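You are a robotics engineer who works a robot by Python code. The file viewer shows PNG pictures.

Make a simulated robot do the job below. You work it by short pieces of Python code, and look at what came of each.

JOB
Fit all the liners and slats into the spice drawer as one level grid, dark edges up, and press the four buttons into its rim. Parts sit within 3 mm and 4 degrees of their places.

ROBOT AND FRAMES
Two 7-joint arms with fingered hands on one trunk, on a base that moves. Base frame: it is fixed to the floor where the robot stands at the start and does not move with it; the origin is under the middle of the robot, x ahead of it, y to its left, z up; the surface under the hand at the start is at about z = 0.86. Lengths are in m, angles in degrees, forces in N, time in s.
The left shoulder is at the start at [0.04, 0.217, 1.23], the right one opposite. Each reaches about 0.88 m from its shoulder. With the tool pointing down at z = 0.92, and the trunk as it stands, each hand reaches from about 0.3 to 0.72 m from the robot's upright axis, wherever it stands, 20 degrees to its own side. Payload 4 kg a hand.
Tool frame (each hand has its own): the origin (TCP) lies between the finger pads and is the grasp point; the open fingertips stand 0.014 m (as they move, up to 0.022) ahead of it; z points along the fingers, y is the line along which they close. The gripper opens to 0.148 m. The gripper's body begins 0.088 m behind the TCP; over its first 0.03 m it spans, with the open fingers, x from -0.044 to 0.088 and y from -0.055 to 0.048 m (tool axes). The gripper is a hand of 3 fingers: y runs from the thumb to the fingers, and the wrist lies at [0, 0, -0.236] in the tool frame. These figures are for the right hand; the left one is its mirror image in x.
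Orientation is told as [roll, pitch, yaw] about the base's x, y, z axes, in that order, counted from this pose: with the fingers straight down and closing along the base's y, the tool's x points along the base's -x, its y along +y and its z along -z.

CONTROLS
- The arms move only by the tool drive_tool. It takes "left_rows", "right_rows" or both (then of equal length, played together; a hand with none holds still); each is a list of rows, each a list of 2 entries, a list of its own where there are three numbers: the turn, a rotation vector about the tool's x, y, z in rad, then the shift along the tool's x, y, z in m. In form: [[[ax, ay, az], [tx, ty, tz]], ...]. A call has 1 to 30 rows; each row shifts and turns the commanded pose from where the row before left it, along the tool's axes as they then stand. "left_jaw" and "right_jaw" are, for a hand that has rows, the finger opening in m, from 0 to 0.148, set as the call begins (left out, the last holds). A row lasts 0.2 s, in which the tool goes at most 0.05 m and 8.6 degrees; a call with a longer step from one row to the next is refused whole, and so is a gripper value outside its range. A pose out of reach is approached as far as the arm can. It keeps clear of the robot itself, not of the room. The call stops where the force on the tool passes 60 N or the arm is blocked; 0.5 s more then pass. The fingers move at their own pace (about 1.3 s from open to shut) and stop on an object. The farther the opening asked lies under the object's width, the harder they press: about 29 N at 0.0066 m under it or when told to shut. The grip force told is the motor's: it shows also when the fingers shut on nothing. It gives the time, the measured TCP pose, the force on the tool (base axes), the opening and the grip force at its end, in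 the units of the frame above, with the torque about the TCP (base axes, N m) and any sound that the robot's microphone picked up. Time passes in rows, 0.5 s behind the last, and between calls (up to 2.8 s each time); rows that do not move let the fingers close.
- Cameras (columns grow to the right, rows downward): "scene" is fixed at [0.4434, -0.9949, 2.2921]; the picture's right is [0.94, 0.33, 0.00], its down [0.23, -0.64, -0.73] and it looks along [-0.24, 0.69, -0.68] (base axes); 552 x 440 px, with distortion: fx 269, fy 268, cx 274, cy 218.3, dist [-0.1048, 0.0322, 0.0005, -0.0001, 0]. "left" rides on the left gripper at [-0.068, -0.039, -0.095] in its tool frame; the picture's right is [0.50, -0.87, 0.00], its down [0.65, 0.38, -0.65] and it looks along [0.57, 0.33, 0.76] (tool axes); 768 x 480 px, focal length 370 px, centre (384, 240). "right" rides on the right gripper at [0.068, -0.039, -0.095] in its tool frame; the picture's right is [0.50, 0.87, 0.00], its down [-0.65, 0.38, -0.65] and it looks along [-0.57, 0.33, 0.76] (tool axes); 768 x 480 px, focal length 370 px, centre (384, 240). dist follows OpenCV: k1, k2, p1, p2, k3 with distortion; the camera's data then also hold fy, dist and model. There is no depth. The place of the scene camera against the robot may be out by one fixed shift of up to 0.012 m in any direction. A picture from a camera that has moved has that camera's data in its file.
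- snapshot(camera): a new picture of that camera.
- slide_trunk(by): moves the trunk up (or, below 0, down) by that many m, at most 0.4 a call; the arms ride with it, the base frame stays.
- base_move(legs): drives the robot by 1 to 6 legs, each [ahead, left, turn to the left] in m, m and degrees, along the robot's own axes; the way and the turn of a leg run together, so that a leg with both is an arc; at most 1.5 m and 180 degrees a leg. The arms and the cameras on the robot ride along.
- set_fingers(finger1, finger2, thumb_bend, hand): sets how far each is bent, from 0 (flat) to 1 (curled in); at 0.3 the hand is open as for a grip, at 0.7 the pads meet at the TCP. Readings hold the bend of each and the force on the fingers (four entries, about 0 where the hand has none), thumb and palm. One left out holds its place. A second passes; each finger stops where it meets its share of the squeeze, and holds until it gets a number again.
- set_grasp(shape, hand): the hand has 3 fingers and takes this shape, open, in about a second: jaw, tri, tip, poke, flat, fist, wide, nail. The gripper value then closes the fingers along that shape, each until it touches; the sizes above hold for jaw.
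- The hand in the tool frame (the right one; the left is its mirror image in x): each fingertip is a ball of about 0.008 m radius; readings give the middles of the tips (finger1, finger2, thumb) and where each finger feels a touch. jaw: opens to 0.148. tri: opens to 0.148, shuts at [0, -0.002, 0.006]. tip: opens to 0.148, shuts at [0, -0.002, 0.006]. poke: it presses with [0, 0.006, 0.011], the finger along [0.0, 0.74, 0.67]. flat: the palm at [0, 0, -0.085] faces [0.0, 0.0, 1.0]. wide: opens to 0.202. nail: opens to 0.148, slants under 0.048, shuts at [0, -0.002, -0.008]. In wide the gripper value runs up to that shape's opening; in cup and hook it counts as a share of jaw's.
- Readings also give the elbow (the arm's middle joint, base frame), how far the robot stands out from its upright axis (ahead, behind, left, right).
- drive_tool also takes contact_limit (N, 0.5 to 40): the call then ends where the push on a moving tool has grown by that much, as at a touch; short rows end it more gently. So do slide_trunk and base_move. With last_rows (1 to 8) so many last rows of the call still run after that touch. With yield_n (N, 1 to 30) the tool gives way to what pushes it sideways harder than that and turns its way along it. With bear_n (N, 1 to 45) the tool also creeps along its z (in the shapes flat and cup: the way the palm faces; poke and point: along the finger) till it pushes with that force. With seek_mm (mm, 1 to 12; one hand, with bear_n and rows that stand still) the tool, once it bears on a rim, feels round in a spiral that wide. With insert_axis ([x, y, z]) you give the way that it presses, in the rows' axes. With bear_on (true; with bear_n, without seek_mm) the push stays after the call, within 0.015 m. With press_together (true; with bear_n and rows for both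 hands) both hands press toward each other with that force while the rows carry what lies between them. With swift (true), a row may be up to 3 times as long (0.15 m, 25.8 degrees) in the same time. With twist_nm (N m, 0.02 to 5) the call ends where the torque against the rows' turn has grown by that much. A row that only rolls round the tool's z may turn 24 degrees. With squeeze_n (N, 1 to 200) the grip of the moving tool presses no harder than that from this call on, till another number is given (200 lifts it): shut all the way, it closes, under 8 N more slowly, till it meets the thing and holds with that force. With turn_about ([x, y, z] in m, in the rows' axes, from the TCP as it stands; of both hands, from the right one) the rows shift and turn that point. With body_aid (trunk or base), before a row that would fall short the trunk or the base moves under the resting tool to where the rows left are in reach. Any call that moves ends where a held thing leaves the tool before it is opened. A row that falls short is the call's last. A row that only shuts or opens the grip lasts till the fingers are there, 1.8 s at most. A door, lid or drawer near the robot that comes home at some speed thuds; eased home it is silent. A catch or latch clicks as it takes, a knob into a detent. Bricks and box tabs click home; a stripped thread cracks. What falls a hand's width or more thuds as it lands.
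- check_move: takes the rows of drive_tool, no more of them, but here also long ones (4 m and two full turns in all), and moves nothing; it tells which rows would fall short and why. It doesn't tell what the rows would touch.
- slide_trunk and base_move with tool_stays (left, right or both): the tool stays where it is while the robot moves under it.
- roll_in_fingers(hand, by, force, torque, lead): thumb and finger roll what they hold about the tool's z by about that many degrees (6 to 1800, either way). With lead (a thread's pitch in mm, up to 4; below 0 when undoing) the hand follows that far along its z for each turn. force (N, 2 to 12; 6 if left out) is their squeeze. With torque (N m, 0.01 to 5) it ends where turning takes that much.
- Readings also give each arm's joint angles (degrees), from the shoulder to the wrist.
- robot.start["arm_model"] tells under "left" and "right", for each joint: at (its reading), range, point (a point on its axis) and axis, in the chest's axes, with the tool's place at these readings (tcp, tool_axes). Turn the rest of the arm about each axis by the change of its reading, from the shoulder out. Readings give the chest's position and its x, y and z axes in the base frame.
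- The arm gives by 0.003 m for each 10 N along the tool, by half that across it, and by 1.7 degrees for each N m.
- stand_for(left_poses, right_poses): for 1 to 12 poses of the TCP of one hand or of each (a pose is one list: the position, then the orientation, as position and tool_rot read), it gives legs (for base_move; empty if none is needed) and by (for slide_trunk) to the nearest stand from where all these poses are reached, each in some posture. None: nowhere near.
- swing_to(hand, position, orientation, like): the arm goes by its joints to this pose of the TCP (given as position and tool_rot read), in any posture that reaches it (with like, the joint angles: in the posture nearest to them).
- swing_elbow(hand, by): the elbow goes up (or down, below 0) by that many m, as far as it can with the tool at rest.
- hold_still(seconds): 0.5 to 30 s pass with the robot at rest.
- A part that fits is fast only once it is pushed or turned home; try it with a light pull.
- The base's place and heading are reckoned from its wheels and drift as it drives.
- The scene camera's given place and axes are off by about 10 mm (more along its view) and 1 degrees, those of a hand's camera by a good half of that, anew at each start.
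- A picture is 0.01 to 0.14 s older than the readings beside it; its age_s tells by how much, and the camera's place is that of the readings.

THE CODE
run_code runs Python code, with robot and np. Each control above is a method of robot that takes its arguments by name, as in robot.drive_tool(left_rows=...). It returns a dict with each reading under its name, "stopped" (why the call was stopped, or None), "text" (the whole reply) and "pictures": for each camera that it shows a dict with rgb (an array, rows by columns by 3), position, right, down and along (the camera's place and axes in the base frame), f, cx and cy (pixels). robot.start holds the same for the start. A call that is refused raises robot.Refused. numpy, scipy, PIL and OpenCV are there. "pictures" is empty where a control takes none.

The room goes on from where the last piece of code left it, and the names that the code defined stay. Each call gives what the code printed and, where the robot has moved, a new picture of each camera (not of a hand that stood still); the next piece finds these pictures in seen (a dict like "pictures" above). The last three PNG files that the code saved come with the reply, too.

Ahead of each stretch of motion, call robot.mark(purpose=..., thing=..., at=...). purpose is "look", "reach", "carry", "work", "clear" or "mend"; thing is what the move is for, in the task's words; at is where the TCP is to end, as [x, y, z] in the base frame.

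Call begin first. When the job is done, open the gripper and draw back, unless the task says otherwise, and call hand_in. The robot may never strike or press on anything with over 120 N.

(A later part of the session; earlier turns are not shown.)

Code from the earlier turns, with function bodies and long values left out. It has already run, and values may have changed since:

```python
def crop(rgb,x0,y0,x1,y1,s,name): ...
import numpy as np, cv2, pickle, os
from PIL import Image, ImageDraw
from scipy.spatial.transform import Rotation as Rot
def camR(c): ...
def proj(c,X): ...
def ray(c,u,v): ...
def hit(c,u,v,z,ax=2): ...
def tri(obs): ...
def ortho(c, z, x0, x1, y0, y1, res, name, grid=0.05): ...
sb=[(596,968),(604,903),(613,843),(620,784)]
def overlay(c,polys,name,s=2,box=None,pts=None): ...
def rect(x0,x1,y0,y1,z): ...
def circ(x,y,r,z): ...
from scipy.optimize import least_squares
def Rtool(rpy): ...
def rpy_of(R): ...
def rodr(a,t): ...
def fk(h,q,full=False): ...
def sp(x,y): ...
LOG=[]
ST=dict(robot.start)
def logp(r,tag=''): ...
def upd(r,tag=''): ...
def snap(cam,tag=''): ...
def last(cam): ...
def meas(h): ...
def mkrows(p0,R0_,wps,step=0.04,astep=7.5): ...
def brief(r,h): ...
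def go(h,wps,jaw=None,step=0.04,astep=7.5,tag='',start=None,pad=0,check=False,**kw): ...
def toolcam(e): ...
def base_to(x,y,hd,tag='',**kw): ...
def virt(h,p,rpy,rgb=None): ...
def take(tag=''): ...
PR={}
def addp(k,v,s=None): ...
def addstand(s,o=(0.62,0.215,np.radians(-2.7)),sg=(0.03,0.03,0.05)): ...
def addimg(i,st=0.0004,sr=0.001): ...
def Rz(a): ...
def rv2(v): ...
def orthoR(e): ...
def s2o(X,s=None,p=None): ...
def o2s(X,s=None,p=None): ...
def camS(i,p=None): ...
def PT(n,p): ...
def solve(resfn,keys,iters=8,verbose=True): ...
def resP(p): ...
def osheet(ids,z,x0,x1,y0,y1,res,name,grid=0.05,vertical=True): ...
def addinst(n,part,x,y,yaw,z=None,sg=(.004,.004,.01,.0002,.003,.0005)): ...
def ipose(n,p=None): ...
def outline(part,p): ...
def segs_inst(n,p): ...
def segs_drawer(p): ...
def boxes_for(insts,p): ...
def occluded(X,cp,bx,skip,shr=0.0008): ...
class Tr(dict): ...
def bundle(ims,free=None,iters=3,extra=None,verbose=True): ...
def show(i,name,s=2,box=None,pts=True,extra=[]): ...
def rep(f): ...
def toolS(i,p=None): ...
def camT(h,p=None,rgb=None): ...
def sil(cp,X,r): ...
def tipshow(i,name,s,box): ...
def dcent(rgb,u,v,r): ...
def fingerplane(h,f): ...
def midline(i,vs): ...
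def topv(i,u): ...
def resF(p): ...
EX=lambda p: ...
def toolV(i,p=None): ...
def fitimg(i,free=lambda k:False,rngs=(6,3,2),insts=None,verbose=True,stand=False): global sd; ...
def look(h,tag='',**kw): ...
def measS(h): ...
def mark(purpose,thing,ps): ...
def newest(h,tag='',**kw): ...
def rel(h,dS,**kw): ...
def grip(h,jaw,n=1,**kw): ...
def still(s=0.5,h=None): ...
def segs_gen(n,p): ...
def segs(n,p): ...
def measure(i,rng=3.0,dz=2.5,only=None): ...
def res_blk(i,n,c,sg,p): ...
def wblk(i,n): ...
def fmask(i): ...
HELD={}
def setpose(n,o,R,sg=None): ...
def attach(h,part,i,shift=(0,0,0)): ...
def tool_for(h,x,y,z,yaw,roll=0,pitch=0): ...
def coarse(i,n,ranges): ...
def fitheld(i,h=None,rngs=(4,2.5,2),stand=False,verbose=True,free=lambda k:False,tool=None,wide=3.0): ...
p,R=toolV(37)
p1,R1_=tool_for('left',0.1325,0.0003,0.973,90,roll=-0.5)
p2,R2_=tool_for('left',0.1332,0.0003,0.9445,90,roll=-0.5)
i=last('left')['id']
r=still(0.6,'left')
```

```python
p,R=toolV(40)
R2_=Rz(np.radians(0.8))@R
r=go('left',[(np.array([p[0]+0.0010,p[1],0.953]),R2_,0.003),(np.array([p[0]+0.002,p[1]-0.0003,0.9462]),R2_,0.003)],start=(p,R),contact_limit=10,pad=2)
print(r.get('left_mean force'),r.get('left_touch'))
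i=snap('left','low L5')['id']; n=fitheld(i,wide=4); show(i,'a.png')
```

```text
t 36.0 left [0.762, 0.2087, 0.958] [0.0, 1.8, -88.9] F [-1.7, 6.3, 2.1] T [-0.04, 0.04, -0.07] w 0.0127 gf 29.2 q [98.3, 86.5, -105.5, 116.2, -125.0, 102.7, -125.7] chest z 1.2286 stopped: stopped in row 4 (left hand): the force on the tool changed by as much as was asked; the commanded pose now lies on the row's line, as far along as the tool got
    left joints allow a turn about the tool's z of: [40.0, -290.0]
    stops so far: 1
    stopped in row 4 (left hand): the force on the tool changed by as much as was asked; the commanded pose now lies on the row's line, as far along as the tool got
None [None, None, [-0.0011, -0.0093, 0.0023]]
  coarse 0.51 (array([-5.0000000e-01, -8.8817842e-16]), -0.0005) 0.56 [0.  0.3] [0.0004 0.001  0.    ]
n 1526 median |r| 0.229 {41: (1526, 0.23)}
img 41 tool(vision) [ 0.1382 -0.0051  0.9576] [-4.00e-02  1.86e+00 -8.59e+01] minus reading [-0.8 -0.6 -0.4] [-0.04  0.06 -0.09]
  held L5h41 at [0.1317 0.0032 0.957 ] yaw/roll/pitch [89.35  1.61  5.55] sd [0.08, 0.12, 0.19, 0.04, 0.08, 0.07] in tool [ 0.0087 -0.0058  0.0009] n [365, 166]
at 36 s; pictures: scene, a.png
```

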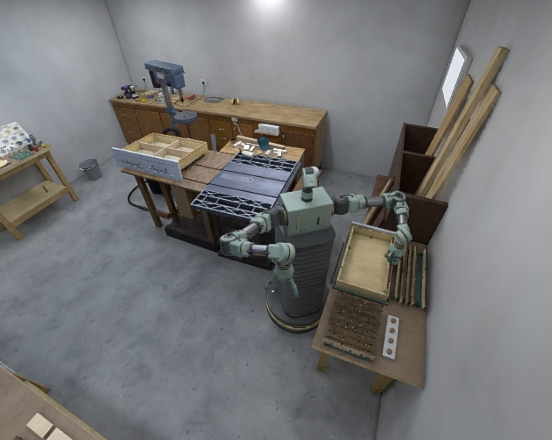

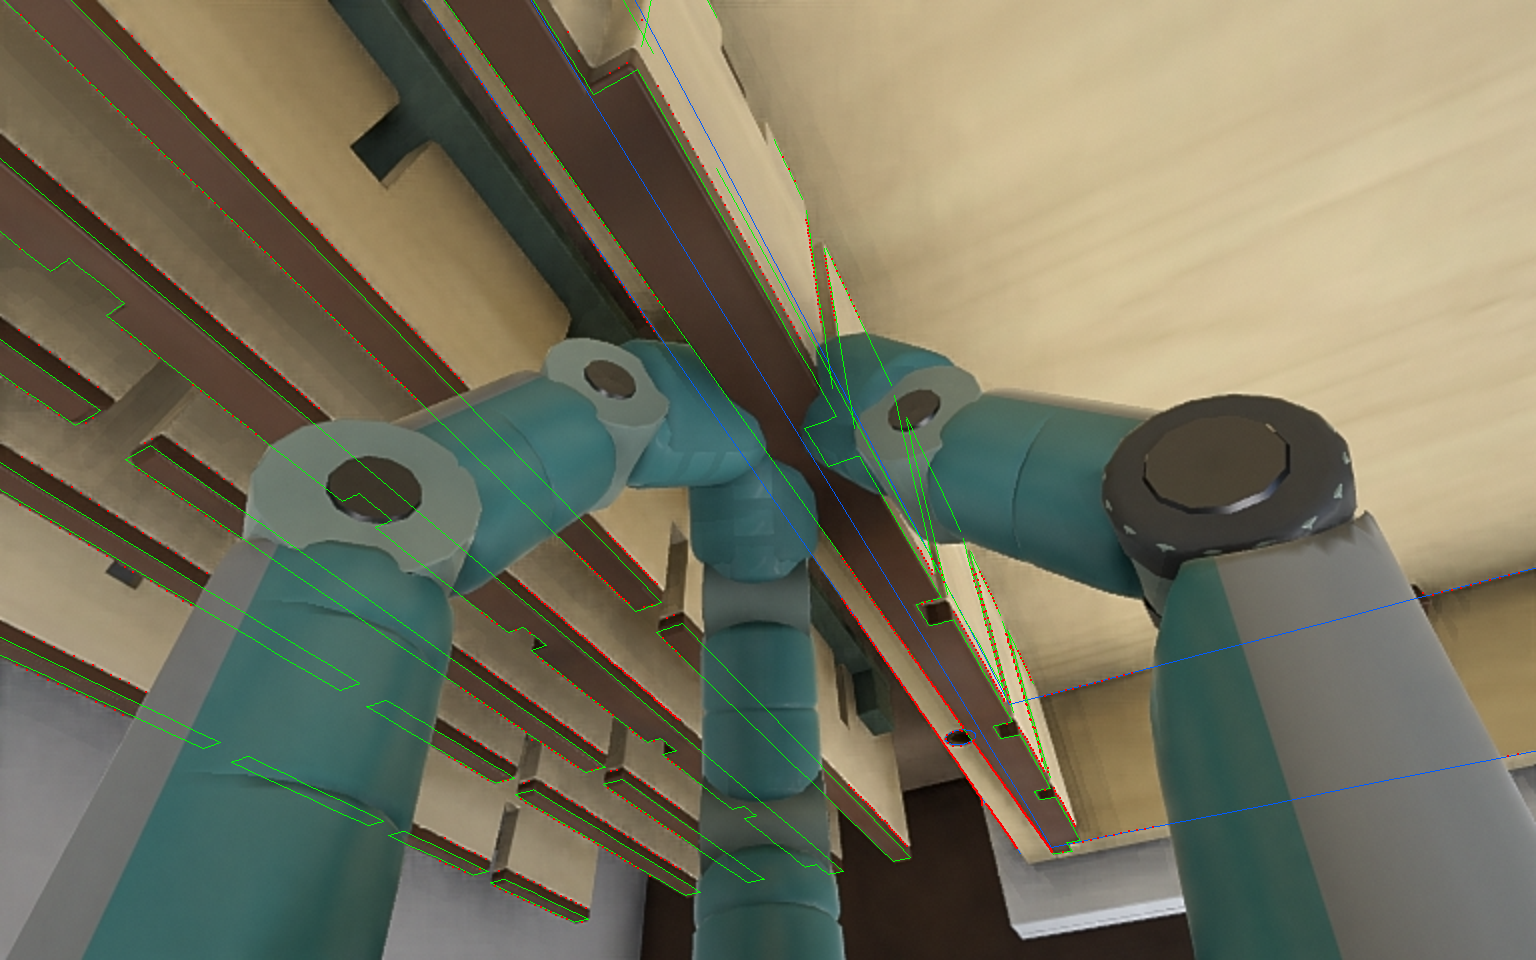

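```python
def fingers(h,**kw):
    r=robot.set_fingers(hand=h,**kw); upd(r); brief(r,h); print('   tips',r[h+'_fingertips'],'ff',r[h+'_finger forces'],'bend',r[h+'_bend'],r.get(h+'_touch')); return r
mark('mend','long liner',[0.133,-0.008,0.957])
r=fingers('left',finger1=0.60,finger2=0.60,thumb_bend=0.63)
i=snap('left','regrip L5')['id']; n=fitheld(i,wide=2); show(i,'a.png')
```

```text
t 37.4 left [0.7624, 0.208, 0.9571] [0.2, 1.8, -89.1] F [-0.4, 0.4, -0.2] T [-0.01, -0.03, -0.01] w 0.0253 gf 0.4 q [98.2, 86.2, -105.5, 116.2, -125.2, 102.4, -125.3] chest z 1.2291 stopped: None
    stops so far: 1
   tips [[-0.0222, 0.0134, 0.0054], [0.0232, 0.0129, 0.0063], [-0.0004, -0.0214, 0.0052]] ff [0.0, 0.0, 0.0, 0.0, 0.6, 0.0] bend [0.6, 0.6, 0.63] [None, None, [-0.0024, -0.0144, 0.0055]]
  coarse 0.47 (array([ 0.25, -0.8 ]), 0.0005) 0.55 [0.  0.6] [0.    0.    0.002]
n 1711 median |r| 0.232 {42: (1711, 0.23)}
img 42 tool(vision) [ 0.139  -0.0079  0.9573] [  0.28   1.83 -85.86] minus reading [-0.5 -2.7  0.2] [0.08 0.03 0.15]
  held L5h42 at [0.1318 0.002  0.9573] yaw/roll/pitch [89.38  2.07  5.49] sd [0.08, 0.15, 0.18, 0.03, 0.06, 0.06] in tool [ 0.0105 -0.0065  0.0003] n [409, 229]
at 37 s; pictures: scene, left, a.png
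```

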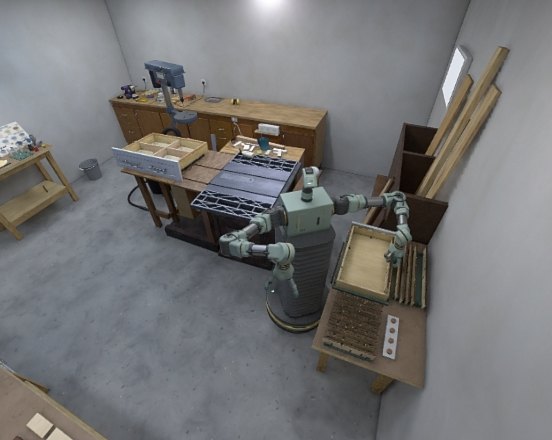

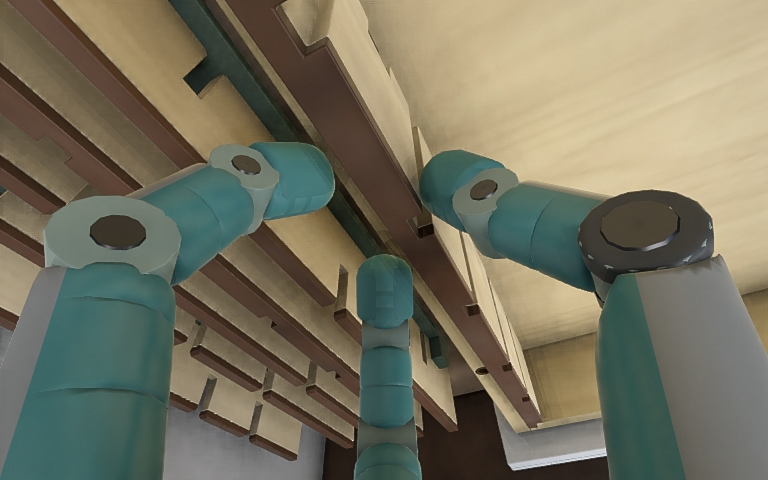

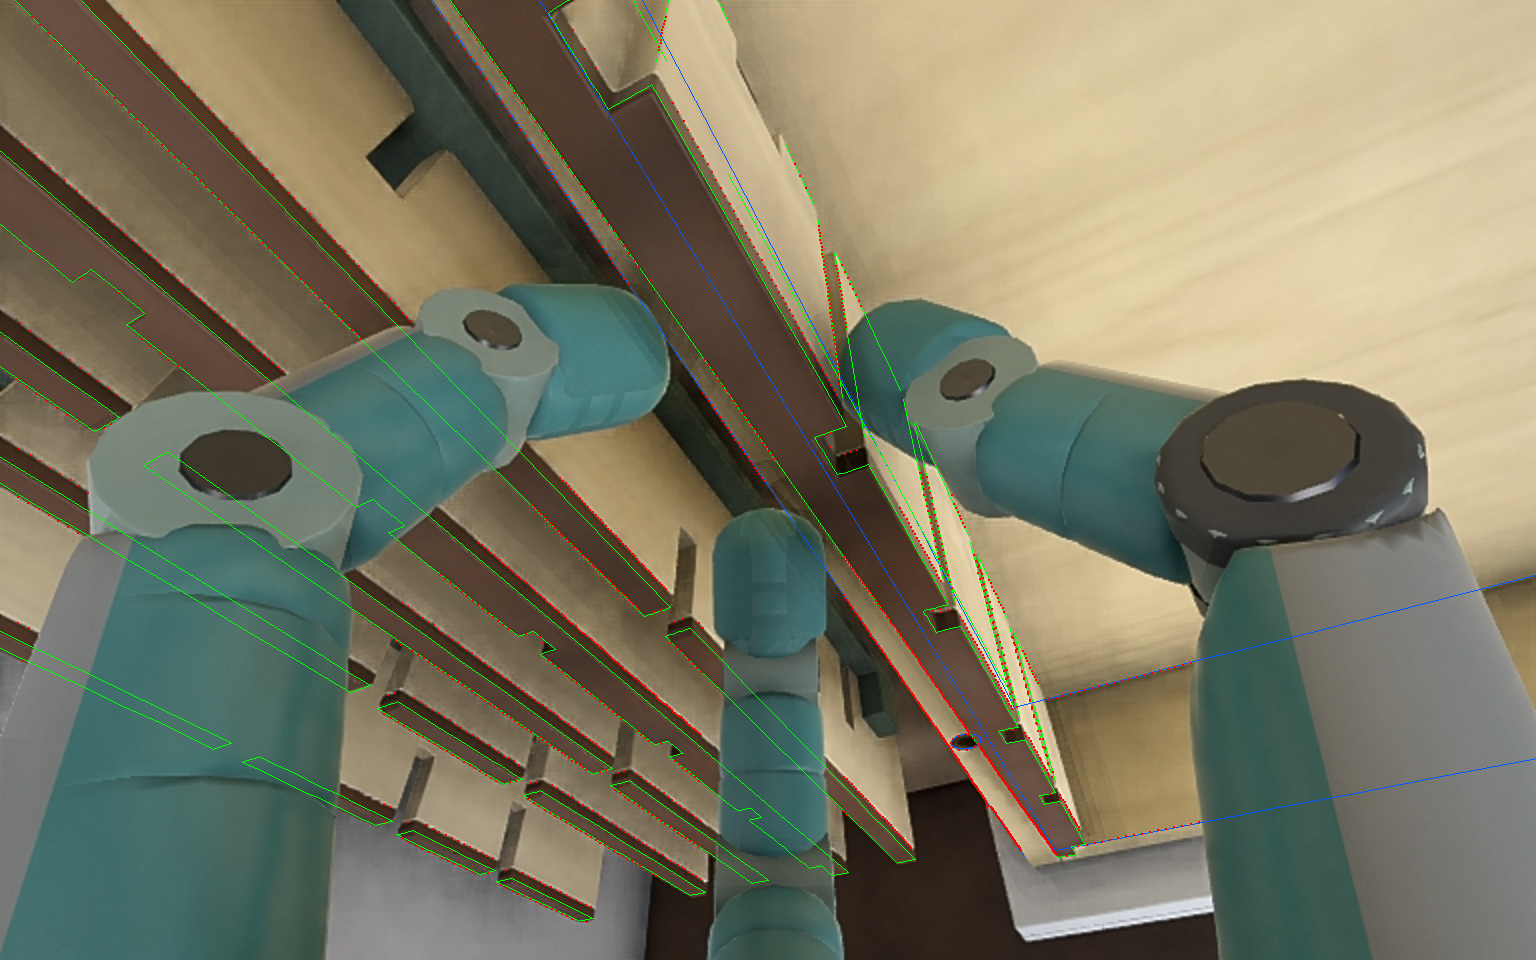

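```python
o,Q=ipose('L5h42'); p,R=toolV(42)
Qn=np.array([[1,0,0],[0,-1,0],[0,0,-1.]])   # part axes in the tool
dn=np.array([0.0085,0.0002,0.0])
Rn=Q@Qn.T; pn=o-Rn@dn
print(pn,rpy_of(Rn))
r=go('left',[(pn,Rn)],start=(p,R),step=0.004,astep=3,contact_limit=5)
print(r['left_finger forces'],r.get('left_touch'))
r=fingers('left',thumb_bend=0.82)
HELD['left']=('L5',dn,Qn)
r=still(0.6,'left'); print(r['left_mean force'])
i=snap('left','regrip L5')['id']; n=fitheld(i,wide=2); show(i,'a.png')
```

```text
[ 0.13147535 -0.00642692  0.95816638] [ -2.07894973  -5.48712734 -90.51726005]
t 39.1 left [0.7564, 0.2064, 0.9576] [-1.8, -5.4, -93.1] F [-0.9, 0.8, -0.2] T [0.0, 0.01, 0.0] w 0.0267 gf 0.0 q [97.8, 91.0, -104.5, 117.0, -118.7, 94.5, -130.5] chest z 1.2293 stopped: stopped in row 4 (left hand): the arm was blocked (forearm on something outside); the commanded pose is now the measured one
    left joints allow a turn about the tool's z of: [40.0, -300.0]
    the left forearm leant on something, up to 36 N
    stops so far: 2
    stopped in row 4 (left hand): the arm was blocked (forearm on something outside); the commanded pose is now the measured one
[0.1, 0.0, 0.0, 0.0, 0.1, 0.0] None
t 40.3 left [0.7519, 0.2082, 0.9591] [-2.0, -5.2, -93.2] F [-3.5, 4.4, 0.6] T [-0.05, 0.1, -0.04] w 0.0166 gf 29.0 q [97.6, 91.4, -104.6, 116.9, -118.5, 94.3, -130.7] chest z 1.2286 stopped: stopped (left hand): the arm was blocked (forearm on something outside); the commanded pose is now the measured one
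    the left forearm leant on something, up to 33 N
    stops so far: 3
    stopped (left hand): the arm was blocked (forearm on something outside); the commanded pose is now the measured one
   tips [[-0.024, 0.0175, 0.0065], [0.0224, 0.0184, 0.0065], [-0.0001, -0.0016, 0.0033]] ff [12.9, 10.6, 0.0, 0.0, 34.8, 0.1] bend [0.58, 0.59, 0.77] [[-0.0239, 0.013, 0.0053], [0.0223, 0.0126, 0.0042], [-0.0024, 0.0014, 0.0059]]
t 40.9 left [0.7523, 0.2081, 0.9586] [-1.7, -5.4, -93.2] F [0.8, 4.2, 0.2] T [0.0, -0.05, -0.03] w 0.0166 gf 29.3 q [97.6, 91.8, -104.6, 117.4, -118.8, 94.2, -130.5] chest z 1.2286 stopped: None
    the left forearm leant on something, up to 31 N
    stops so far: 3
   tips [[-0.0244, 0.0207, 0.0074], [0.0215, 0.0196, 0.0065], [-0.0003, 0.0023, 0.0008]] ff [10.8, 9.5, 0.0, 0.1, 37.8, 0.0] bend [0.57, 0.58, 0.76]
[-0.49, 5.24, 0.39]
  coarse 0.22 (array([0.25, 2.  ]), 0) 0.24 [-0.2  0.6] [ 0.     0.    -0.001]
n 975 median |r| 0.291 {43: (975, 0.29)}
img 43 tool(vision) [ 0.13   -0.0052  0.9569] [ -1.55  -5.3  -89.99] minus reading [ 0.7  0.4 -1.7] [0.15 0.1  0.13]
  held L5h43 at [0.1302 0.0027 0.9559] yaw/roll/pitch [89.81  3.51  7.07] sd [0.28, 0.2, 0.55, 0.08, 0.27, 0.22] in tool [0.008  0.0002 0.0003] n [38, 99]
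at 41 s; pictures: scene, left, a.png
```

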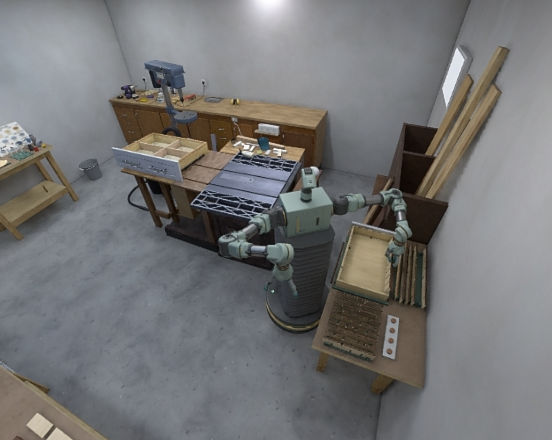

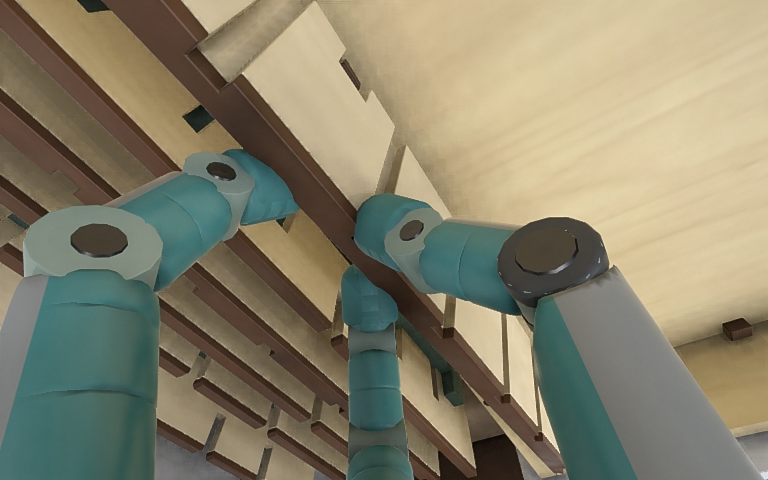

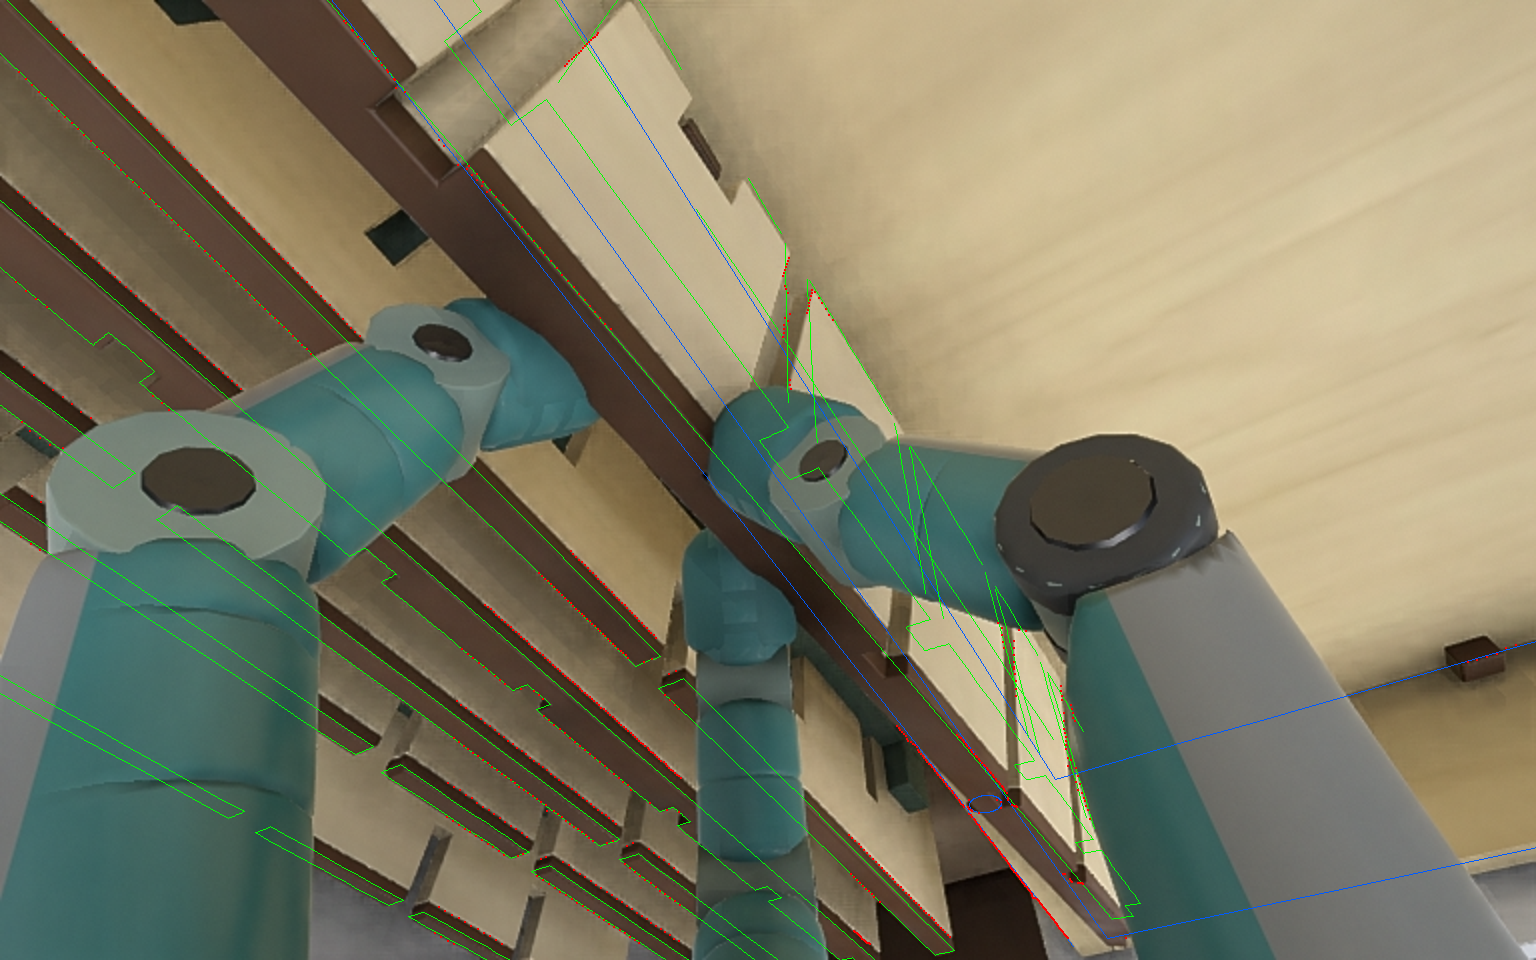

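```python
print(ST['left_elbow'])
mark('mend','long liner',[0.133,-0.008,0.957])
r=robot.swing_elbow(hand='left',by=0.09); upd(r); brief(r,'left'); print(r['left_elbow'],r['left_fingertips'],r['left_finger forces'])
r=still(0.6,'left'); print(r['left_mean force'])
```

```text
[0.6886, 0.508, 1.2224]
t 42.6 left [0.7505, 0.2077, 0.9587] [-1.9, -5.4, -93.3] F [-0.6, 6.3, 0.2] T [-0.01, 0.02, 0.02] w 0.0157 gf 39.6 q [97.4, 92.0, -104.6, 117.7, -118.8, 94.1, -130.6] chest z 1.2308 stopped: stopped (left hand): the arm was blocked; the commanded pose is now the measured one
    left hand out of reach, approached as far as the arm can: row 1
    the left forearm leant on something, up to 46 N
    hardest press of base, trunk or arm so far: 39 N
    stops so far: 4
    stopped (left hand): the arm was blocked; the commanded pose is now the measured one
[0.6906, 0.5059, 1.2271] [[-0.0237, 0.0178, 0.0059], [0.0228, 0.0181, 0.006], [-0.0005, -0.0004, 0.0021]] [13.9, 11.5, 0.1, 0.0, 53.9, 0.1]
t 43.2 left [0.7505, 0.2077, 0.9589] [-1.7, -5.2, -93.1] F [-0.6, 4.5, 2.3] T [0.05, -0.04, -0.03] w 0.0167 gf 30.9 q [97.5, 92.0, -104.5, 117.8, -119.0, 94.2, -130.5] chest z 1.2307 stopped: None
    the left forearm leant on something, up to 25 N
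    hardest press of base, trunk or arm so far: 39 N
    stops so far: 4
   tips [[-0.025, 0.0201, 0.0065], [0.0225, 0.0187, 0.0069], [-0.0003, 0.0007, 0.0016]] ff [11.2, 10.2, 0.1, 0.1, 40.8, 0.1] bend [0.57, 0.58, 0.78]
[0.24, 5.43, 0.8]
at 43 s; hardest press of base, trunk or arm so far: 39 N; pictures: scene
```

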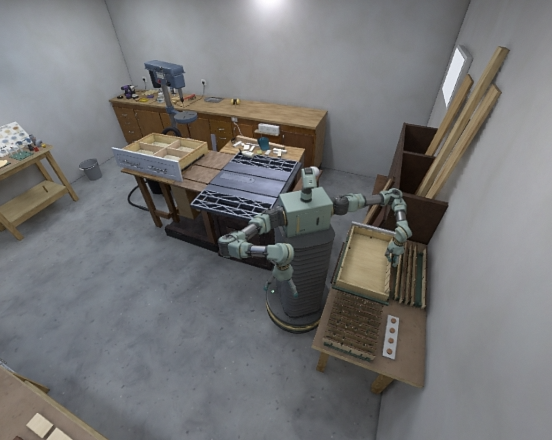

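```python
p,R=measS('left'); print(p,rpy_of(R))
R1_=Rtool([0,0,-90])
r=go('left',[(p+[-0.005,0.0005,0.003],R1_)],start=(p,R),step=0.004,astep=2,pad=2)
print(r['left_elbow'],r['left_fingertips'],r['left_finger forces'],r.get('left_mean force'))
```

```text
[ 0.1275436  -0.00613248  0.9589    ] [ -1.7         -5.2        -90.01742118]
t 44.6 left [0.7506, 0.2096, 0.9596] [-0.2, -0.8, -93.4] F [-0.4, -5.4, -1.0] T [-0.37, 0.07, -0.04] w 0.0138 gf 57.7 q [97.3, 89.0, -104.0, 119.4, -123.8, 100.0, -128.2] chest z 1.2298 stopped: None
    left joints allow a turn about the tool's z of: [40.0, -300.0]
    the left forearm leant on something, up to 22 N
    hardest press of base, trunk or arm so far: 39 N
    stops so far: 4
[0.6962, 0.4897, 1.2309] [[-0.023, 0.0166, 0.0065], [0.0237, 0.0168, 0.0057], [0.0001, -0.0004, 0.003]] [12.7, 10.8, 0.0, 0.0, 91.5, 0.1] [-0.84, -5.92, -1.47]
at 45 s; hardest press of base, trunk or arm so far: 39 N; pictures: scene, left
```

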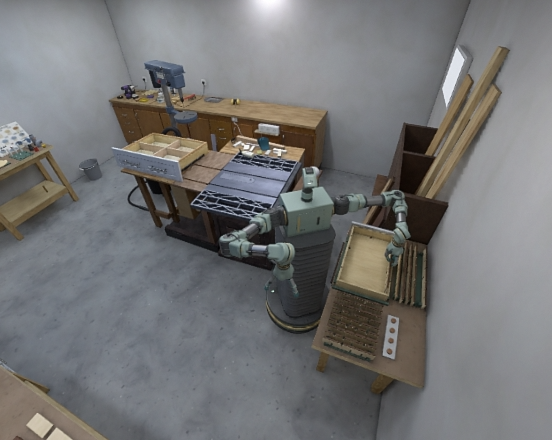

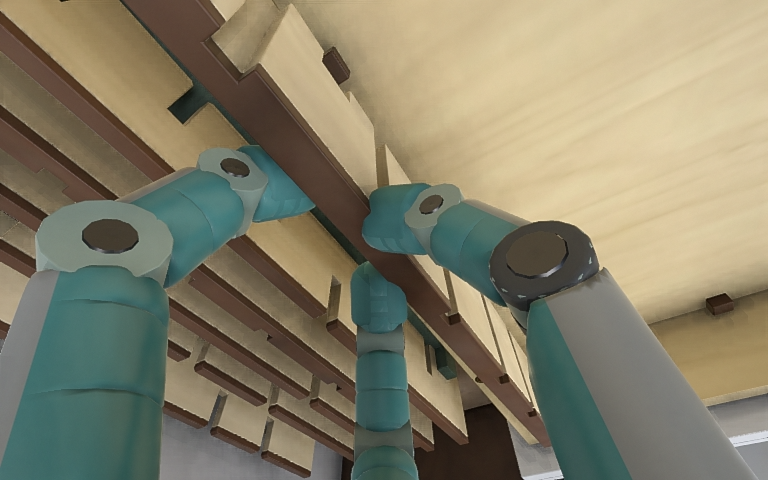

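```python
r=fingers('left',thumb_bend=0.70)
r=still(0.6,'left'); print(r['left_mean force'])
i=snap('left','eased')['id']; Image.fromarray(LOG[i]['rgb']).resize((1536,960),Image.BICUBIC).save('a.png')
```

```text
t 45.9 left [0.7503, 0.2093, 0.96] [-0.2, -0.5, -93.1] F [-1.0, -6.8, -0.1] T [-0.32, 0.04, 0.16] w 0.0147 gf 43.2 q [97.3, 88.8, -104.0, 119.5, -124.1, 100.3, -127.7] chest z 1.2298 stopped: None
    hardest press of base, trunk or arm so far: 39 N
    stops so far: 4
   tips [[-0.0227, 0.0147, 0.0054], [0.023, 0.0149, 0.0055], [0.0004, -0.0036, 0.0065]] ff [2.1, 1.8, 0.0, 0.0, 81.9, 0.0] bend [0.6, 0.6, 0.7] [[-0.0239, 0.0093, 0.0076], [0.0229, 0.0098, 0.0095], [-0.0007, -0.0037, 0.0097]]
t 46.5 left [0.7495, 0.2095, 0.9603] [0.1, -0.1, -93.4] F [0.5, -4.0, -0.5] T [0.13, -0.18, 0.01] w 0.0421 gf 53.6 q [97.3, 88.6, -104.0, 119.4, -124.5, 101.0, -128.1] chest z 1.2301 stopped: None
    hardest press of base, trunk or arm so far: 39 N
    stops so far: 4
   tips [[-0.0233, 0.0119, 0.0063], [0.0225, 0.0133, 0.0058], [0.0004, -0.04, 0.0146]] ff [0.0, 0.0, 0.1, 0.0, 105.6, 0.0] bend [0.6, 0.6, 0.66]
[-0.66, -5.62, -0.72]
at 47 s; hardest press of base, trunk or arm so far: 39 N; pictures: scene, left, a.png
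```

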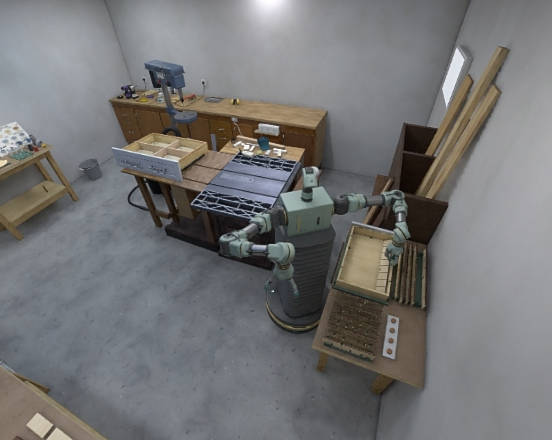

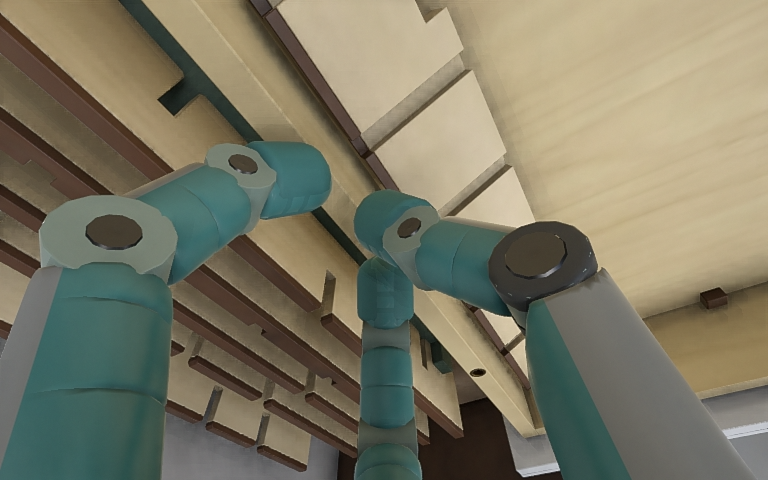

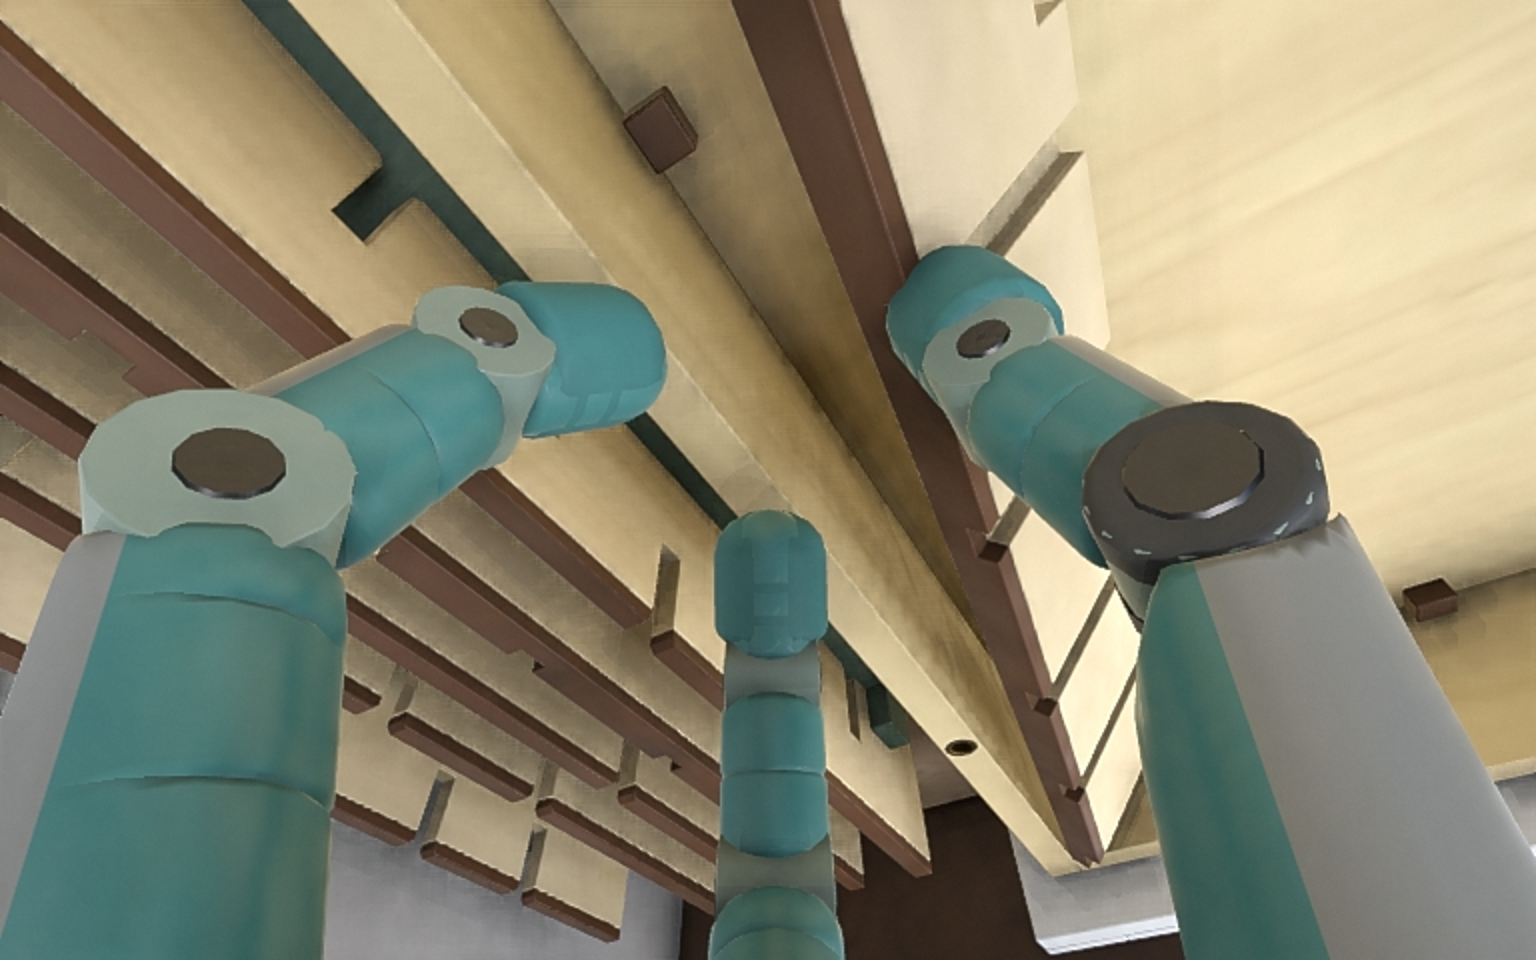

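```python
r=still(0.5,'left'); print(r['left_mean force'])
e=snap('left','fallen'); i=e['id']; HELD.pop('left',None); fitimg(i)
Image.fromarray(e['rgb']).resize((1536,960),Image.BICUBIC).save('a.png')
s=snap('scene'); crop(s['rgb'],330,150,460,320,7,'b.png')
```

```text
t 47.6 left [0.7496, 0.2108, 0.9602] [-0.3, 0.0, -93.2] F [0.8, -0.2, -0.5] T [-0.02, 0.02, 0.02] w 0.0163 gf 0.0 q [97.3, 88.7, -104.1, 119.3, -124.3, 101.1, -128.3] chest z 1.2304 stopped: None
    hardest press of base, trunk or arm so far: 39 N
    stops so far: 4
   tips [[-0.0229, 0.0129, 0.006], [0.0225, 0.0133, 0.0058], [-0.0004, -0.008, 0.0055]] ff [0.0, 0.0, 0.1, 0.1, 0.0, 0.0] bend [0.6, 0.6, 0.7]
[0.36, -0.01, 0.3]
n 1128 median |r| 0.266 {45: (1128, 0.27)}
img 45 tool(vision) [ 0.1264 -0.0023  0.9594] [-2.500e-01  2.000e-02 -9.012e+01] minus reading [-0.1  0.8 -0.8] [ 0.05  0.02 -0.  ]
at 48 s; hardest press of base, trunk or arm so far: 39 N; pictures: scene, left, a.png, b.png
```

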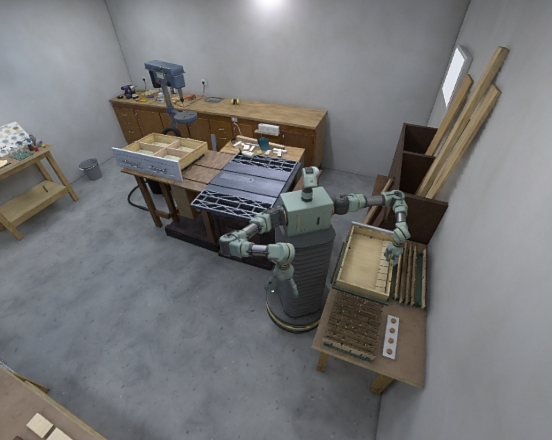

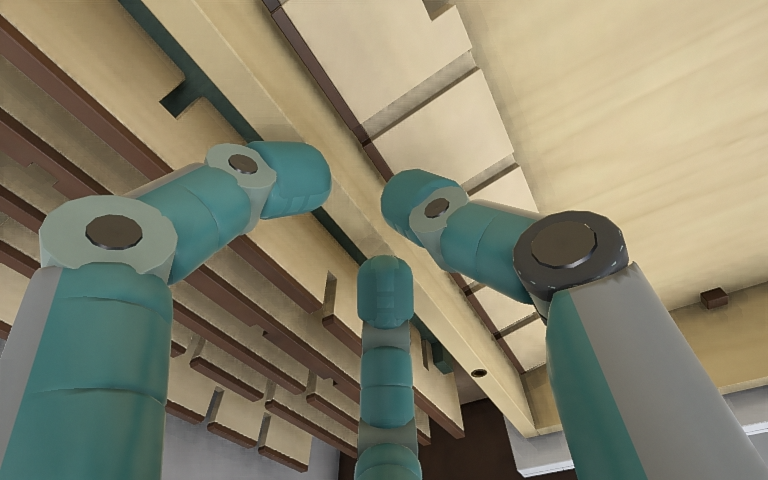

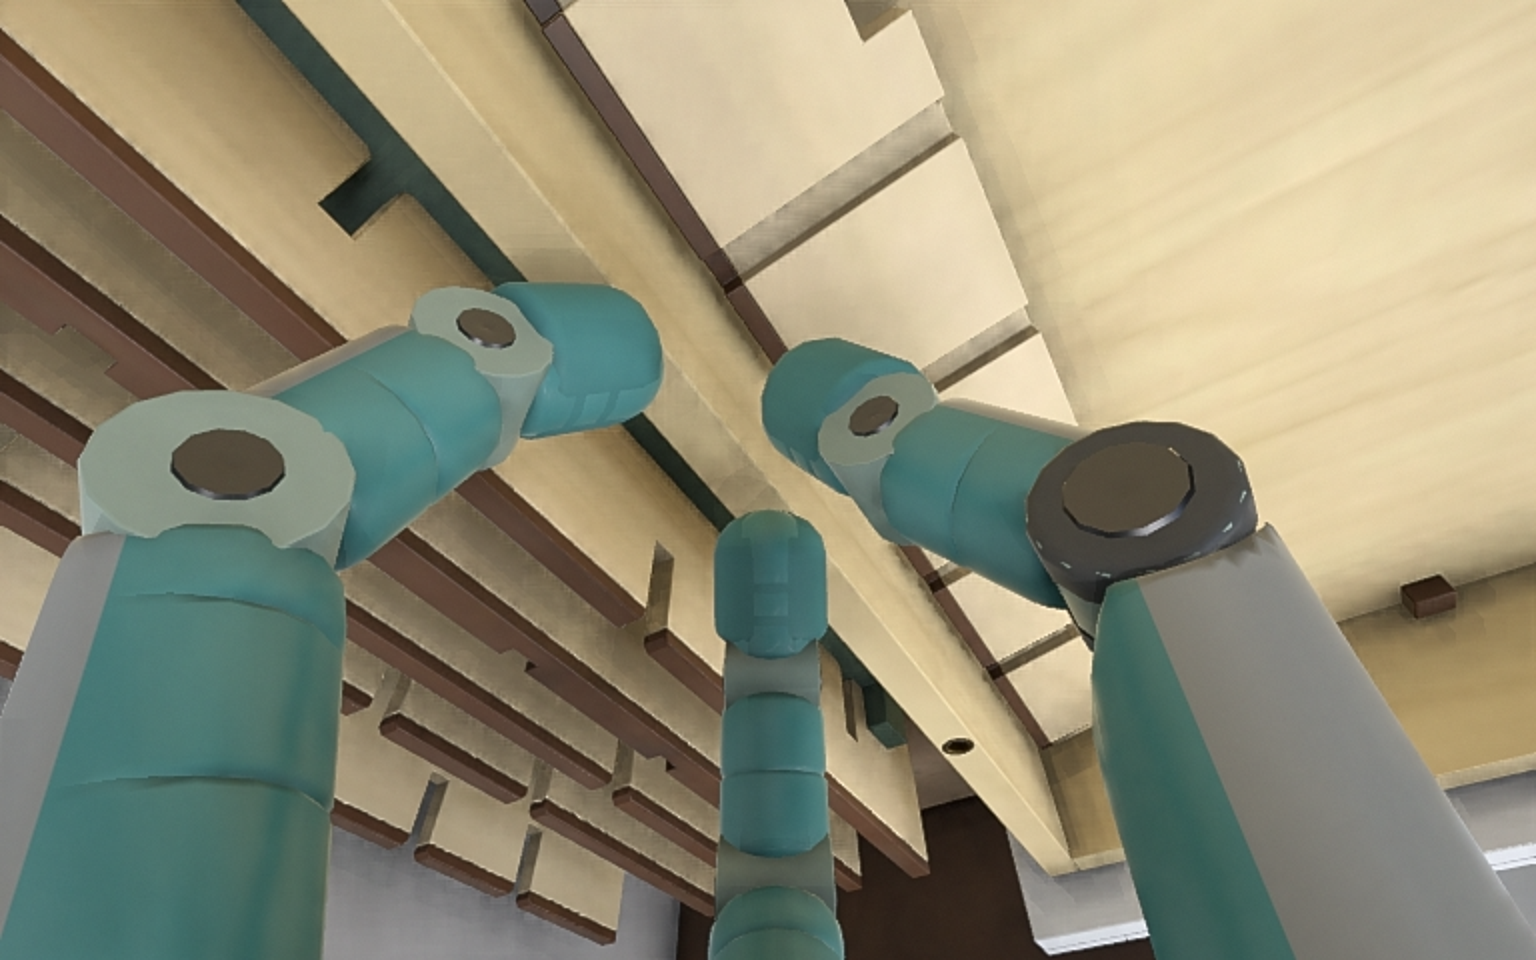

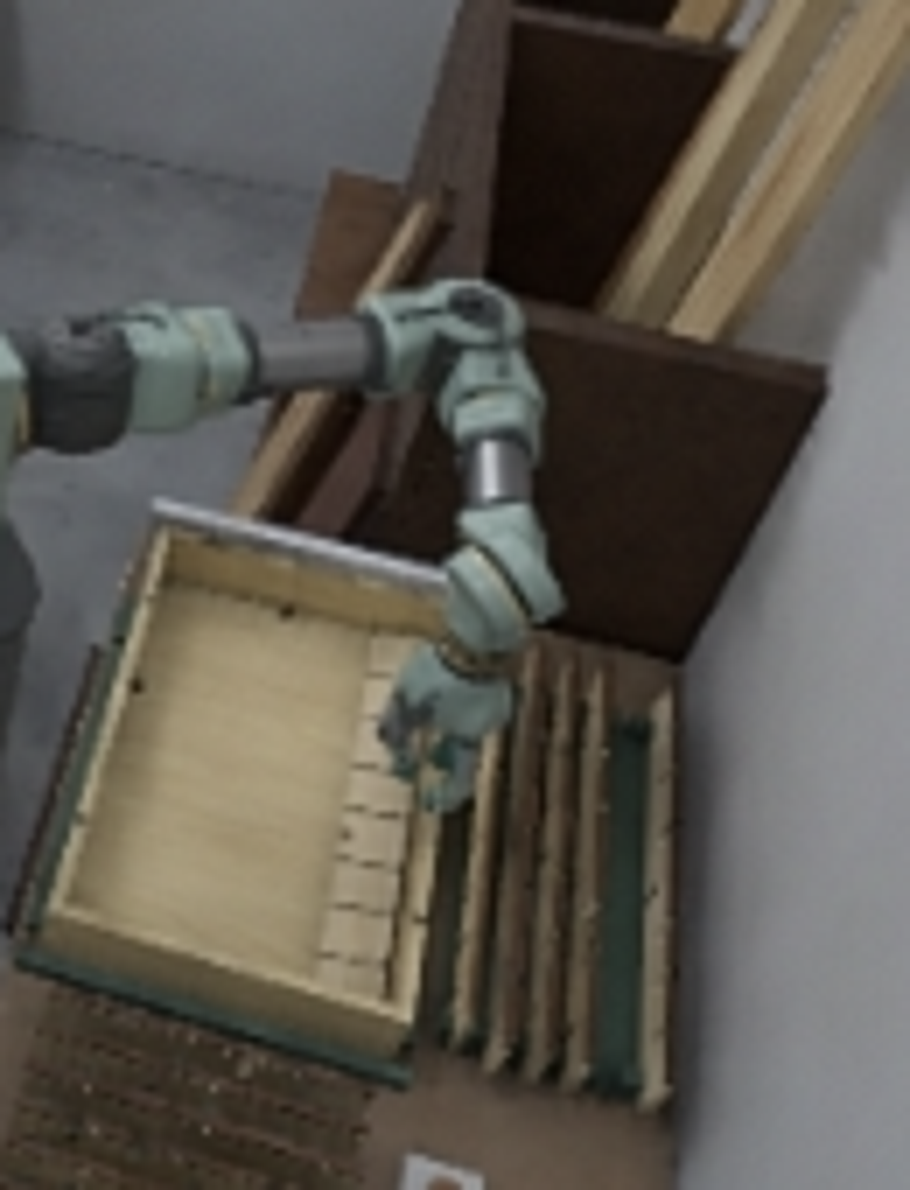

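```python
c=camS(45); pL=[PR[f'pL{j}'] for j in range(1,8)]
# points on the grooved face: (u, depth below top) -> pixel in the 2x picture
pts=[((pL[3]+.0045,0),(727,291)),((pL[3]+.0045,.06),(959,137)),((pL[3]-.0045,.06),(944,99)),((pL[3]-.0045,0),(706,259)),((pL[4]+.0045,.06),(1040,333)),((pL[4]-.0045,.06),(1028,305)),
     ((pL[2]+.0045,0),(543,27)),((pL[5]+.0045,0),(932,592)),((pL[6]+.0045,0),(993,680)),((-0.038+.008,.06),(911,9))]
def pose6(x): return np.array(x[:3]),Rz(np.pi/2+x[3])@rv2([x[4],0,0])@rv2([0,x[5],0])
def f(x):
    o,R=pose6(x); return np.concatenate([proj(c,o+R@np.array([u,.006,-d]))-(np.array(uv)/2-.25) for (u,d),uv in pts])
s=least_squares(f,[0.135,0,0.885,0,np.radians(82),0],loss='soft_l1'); print(np.round(s.x[:3],4),np.degrees(s.x[3:]),np.round(s.fun,1))
o,R=pose6(s.x)
for u in(-.239,0,.239): print(u,'back-top',np.round(o+R@[u,-.006,0],4),'front-top',np.round(o+R@[u,.006,0],4),'back-bottom',np.round(o+R@[u,-.006,-.06],4))
# scene camera correction from known drawer points
S=LOG[0]
sp7=lambda x,y:(330+x/7-.5,150+y/7-.5)
ref=[(PT('C1',PR),(290+592/6-.5,190+637/6-.5)),(PT('H1',PR),(290+599/6-.5,190+548/6-.5)),(PT('H2',PR),(290+626/6-.5,190+344/6-.5))]+[(PT(f'B{j+1}',PR),(290+sb[j][0]/6-.5,190+sb[j][1]/6-.5)) for j in range(4)]+[([-.008,.234,PR['zf']+.006],sp7(288,611)),([-.134,.079,PR['zf']+.006],sp7(138,687)),(PT('C2',PR),sp7(47,912))]
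def scam(x):
    R=Rz(-PR['s0_a'])@orthoR(S)@rv2(x[3:]); d=dict(S); d.update(position=o2s(S['position']+x[:3],0),right=R[:,0],down=R[:,1],along=R[:,2]); return d
s2=least_squares(lambda x:np.concatenate([proj(scam(x),X)-uv for X,uv in ref]+[x[:3]/0.012*0.4,x[3:]/0.02*0.4]),np.zeros(6)); print(s2.x,np.round(s2.fun,1)); SC=scam(s2.x)
print('table far-left corner',hit(SC,*sp7(681,662),0.861),'far-right',hit(SC,*sp(1003,1240),0.861),'near-right',hit(SC,*sp(505,1057),0.861))
for i,uv in [(18,(483,390)),(18,(499,478)),(21,(467,384)),(21,(479,470)),(8,(46,228)),(8,(0,270)),(12,(251,396)),(12,(227,478))]: print(i,uv,[np.round(hit(camS(i),*uv,Y,ax=1),3) for Y in(0.33,0.37,0.41)])
for uv in [sp7(828,368),sp(882,375),sp(918,62),sp(860,310)]: print([np.round(hit(SC,*uv,Y,ax=1),3) for Y in(0.33,0.37,0.41,0.5,0.6)])
print('elbow at contact',o2s([0.6886,0.508,1.2224]))
```

```text
[0.1389 0.0022 0.8845] [ 5.39973262 80.22242948 -5.3969365 ] [-1.1  0.3  1.1 -0.3  0.5 -1.4 -1.7  0.1  0.1 -0.7  0.4 -0.7  0.8  1.
 -0.5  0.1 -0.5  0.5 -0.3  0.9]
-0.239 back-top [ 0.1402 -0.2367  0.8748] front-top [ 0.1382 -0.2369  0.8866] back-bottom [ 0.0811 -0.2366  0.8646]
0 back-top [0.1399 0.0023 0.8786] front-top [0.1378 0.0021 0.8904] back-bottom [0.0807 0.0024 0.8684]
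0.239 back-top [0.1395 0.2413 0.8824] front-top [0.1375 0.2411 0.8942] back-bottom [0.0804 0.2414 0.8722]
[ 0.00069514  0.00975035 -0.00807254 -0.00033764 -0.01609901  0.01605427] [ 0.1  0.1 -0.1  0.3 -0.1  0.2 -0.1 -0.   0.1  0.  -0.  -0.2  0.  -0.2
  0.1  0.1 -0.2 -0.3  0.1 -0.   0.   0.3 -0.3 -0.  -0.3  0.3]
table far-left corner [0.38319079 0.32706218 0.861     ] far-right [ 0.3806234  -0.64350363  0.861     ] near-right [-0.1752041  -0.64414372  0.861     ]
18 (483, 390) [array([0.383, 0.33 , 0.872]), array([0.408, 0.37 , 0.849]), array([0.433, 0.41 , 0.826])]
18 (499, 478) [array([0.388, 0.33 , 1.001]), array([0.413, 0.37 , 0.987]), array([0.439, 0.41 , 0.974])]
21 (467, 384) [array([0.385, 0.33 , 0.877]), array([0.397, 0.37 , 0.856]), array([0.409, 0.41 , 0.835])]
21 (479, 470) [array([0.389, 0.33 , 0.972]), array([0.401, 0.37 , 0.96 ]), array([0.414, 0.41 , 0.948])]
8 (46, 228) [array([0.385, 0.33 , 0.857]), array([0.421, 0.37 , 0.819]), array([0.457, 0.41 , 0.781])]
8 (0, 270) [array([0.385, 0.33 , 0.924]), array([0.422, 0.37 , 0.894]), array([0.458, 0.41 , 0.863])]
12 (251, 396) [array([0.379, 0.33 , 0.874]), array([0.406, 0.37 , 0.852]), array([0.433, 0.41 , 0.83 ])]
12 (227, 478) [array([0.382, 0.33 , 1.001]), array([0.409, 0.37 , 0.988]), array([0.436, 0.41 , 0.975])]
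[array([0.376, 0.33 , 1.246]), array([0.389, 0.37 , 1.219]), array([0.402, 0.41 , 1.192]), array([0.43 , 0.5  , 1.132]), array([0.462, 0.6  , 1.065])]
[array([0.062, 0.33 , 1.227]), array([0.067, 0.37 , 1.199]), array([0.071, 0.41 , 1.172]), array([0.081, 0.5  , 1.111]), array([0.093, 0.6  , 1.042])]
[array([-0.014,  0.33 ,  1.685]), array([-0.012,  0.37 ,  1.67 ]), array([-0.009,  0.41 ,  1.654]), array([-0.003,  0.5  ,  1.619]), array([0.003, 0.6  , 1.581])]
[array([0.006, 0.33 , 1.325]), array([0.009, 0.37 , 1.3  ]), array([0.012, 0.41 , 1.276]), array([0.019, 0.5  , 1.22 ]), array([0.026, 0.6  , 1.158])]
elbow at contact [0.04958448 0.29040432 1.2224    ]
at 48 s; hardest press of base, trunk or arm so far: 39 N; pictures: none, as the robot has not moved
```

```python
BIN=np.array([0.06,0.33])
def elbow_gap():
    e=o2s(ST['left_elbow']); d=np.array([max(BIN[0]-e[0],0),max(BIN[1]-e[1],0),max(e[2]-1.24,0)]); return round(float(np.linalg.norm(d)),3)
mark('mend','long liner',[0.043,-0.0375,0.98])
p,R=toolV(45)
wps=[(p+[-0.005,-0.02,0.02],[0,0,-80]),([0.08,-0.045,0.99],[0,0,0]),([0.043,-0.04,0.985],[0,0,90])]
go('left',wps,start=(p,R),check=True,astep=8.3)
r=go('left',wps,start=(p,R),jaw=0.115,astep=8.3); print(r['left_elbow'],elbow_gap(),r['left_fingertips'],r['left_bend'])
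```

```text
23 every row is in reach
left fingertips at the last pose, as now bent (base frame): [[0.651, 0.202, 0.98], [0.649, 0.156, 0.98], [0.671, 0.178, 0.98]]
t 52.8 left [0.6625, 0.1779, 0.9861] [-0.1, 0.2, 87.0] F [0.5, -0.2, 0.6] T [0.02, 0.01, 0.02] w 0.1156 gf 0.0 q [83.3, 83.0, -85.5, 135.1, -126.8, 107.9, 70.2] chest z 1.2362 stopped: None
    left joints allow a turn about the tool's z of: [240.0, -100.0]
    hardest press of base, trunk or arm so far: 39 N
    stops so far: 4
[0.7148, 0.4532, 1.23] 0.093 [[-0.0568, 0.0326, 0.0057], [0.0569, 0.0324, 0.0057], [-0.0005, -0.0654, 0.0065]] [0.39, 0.39, 0.39]
at 53 s; hardest press of base, trunk or arm so far: 39 N; pictures: scene, left
```

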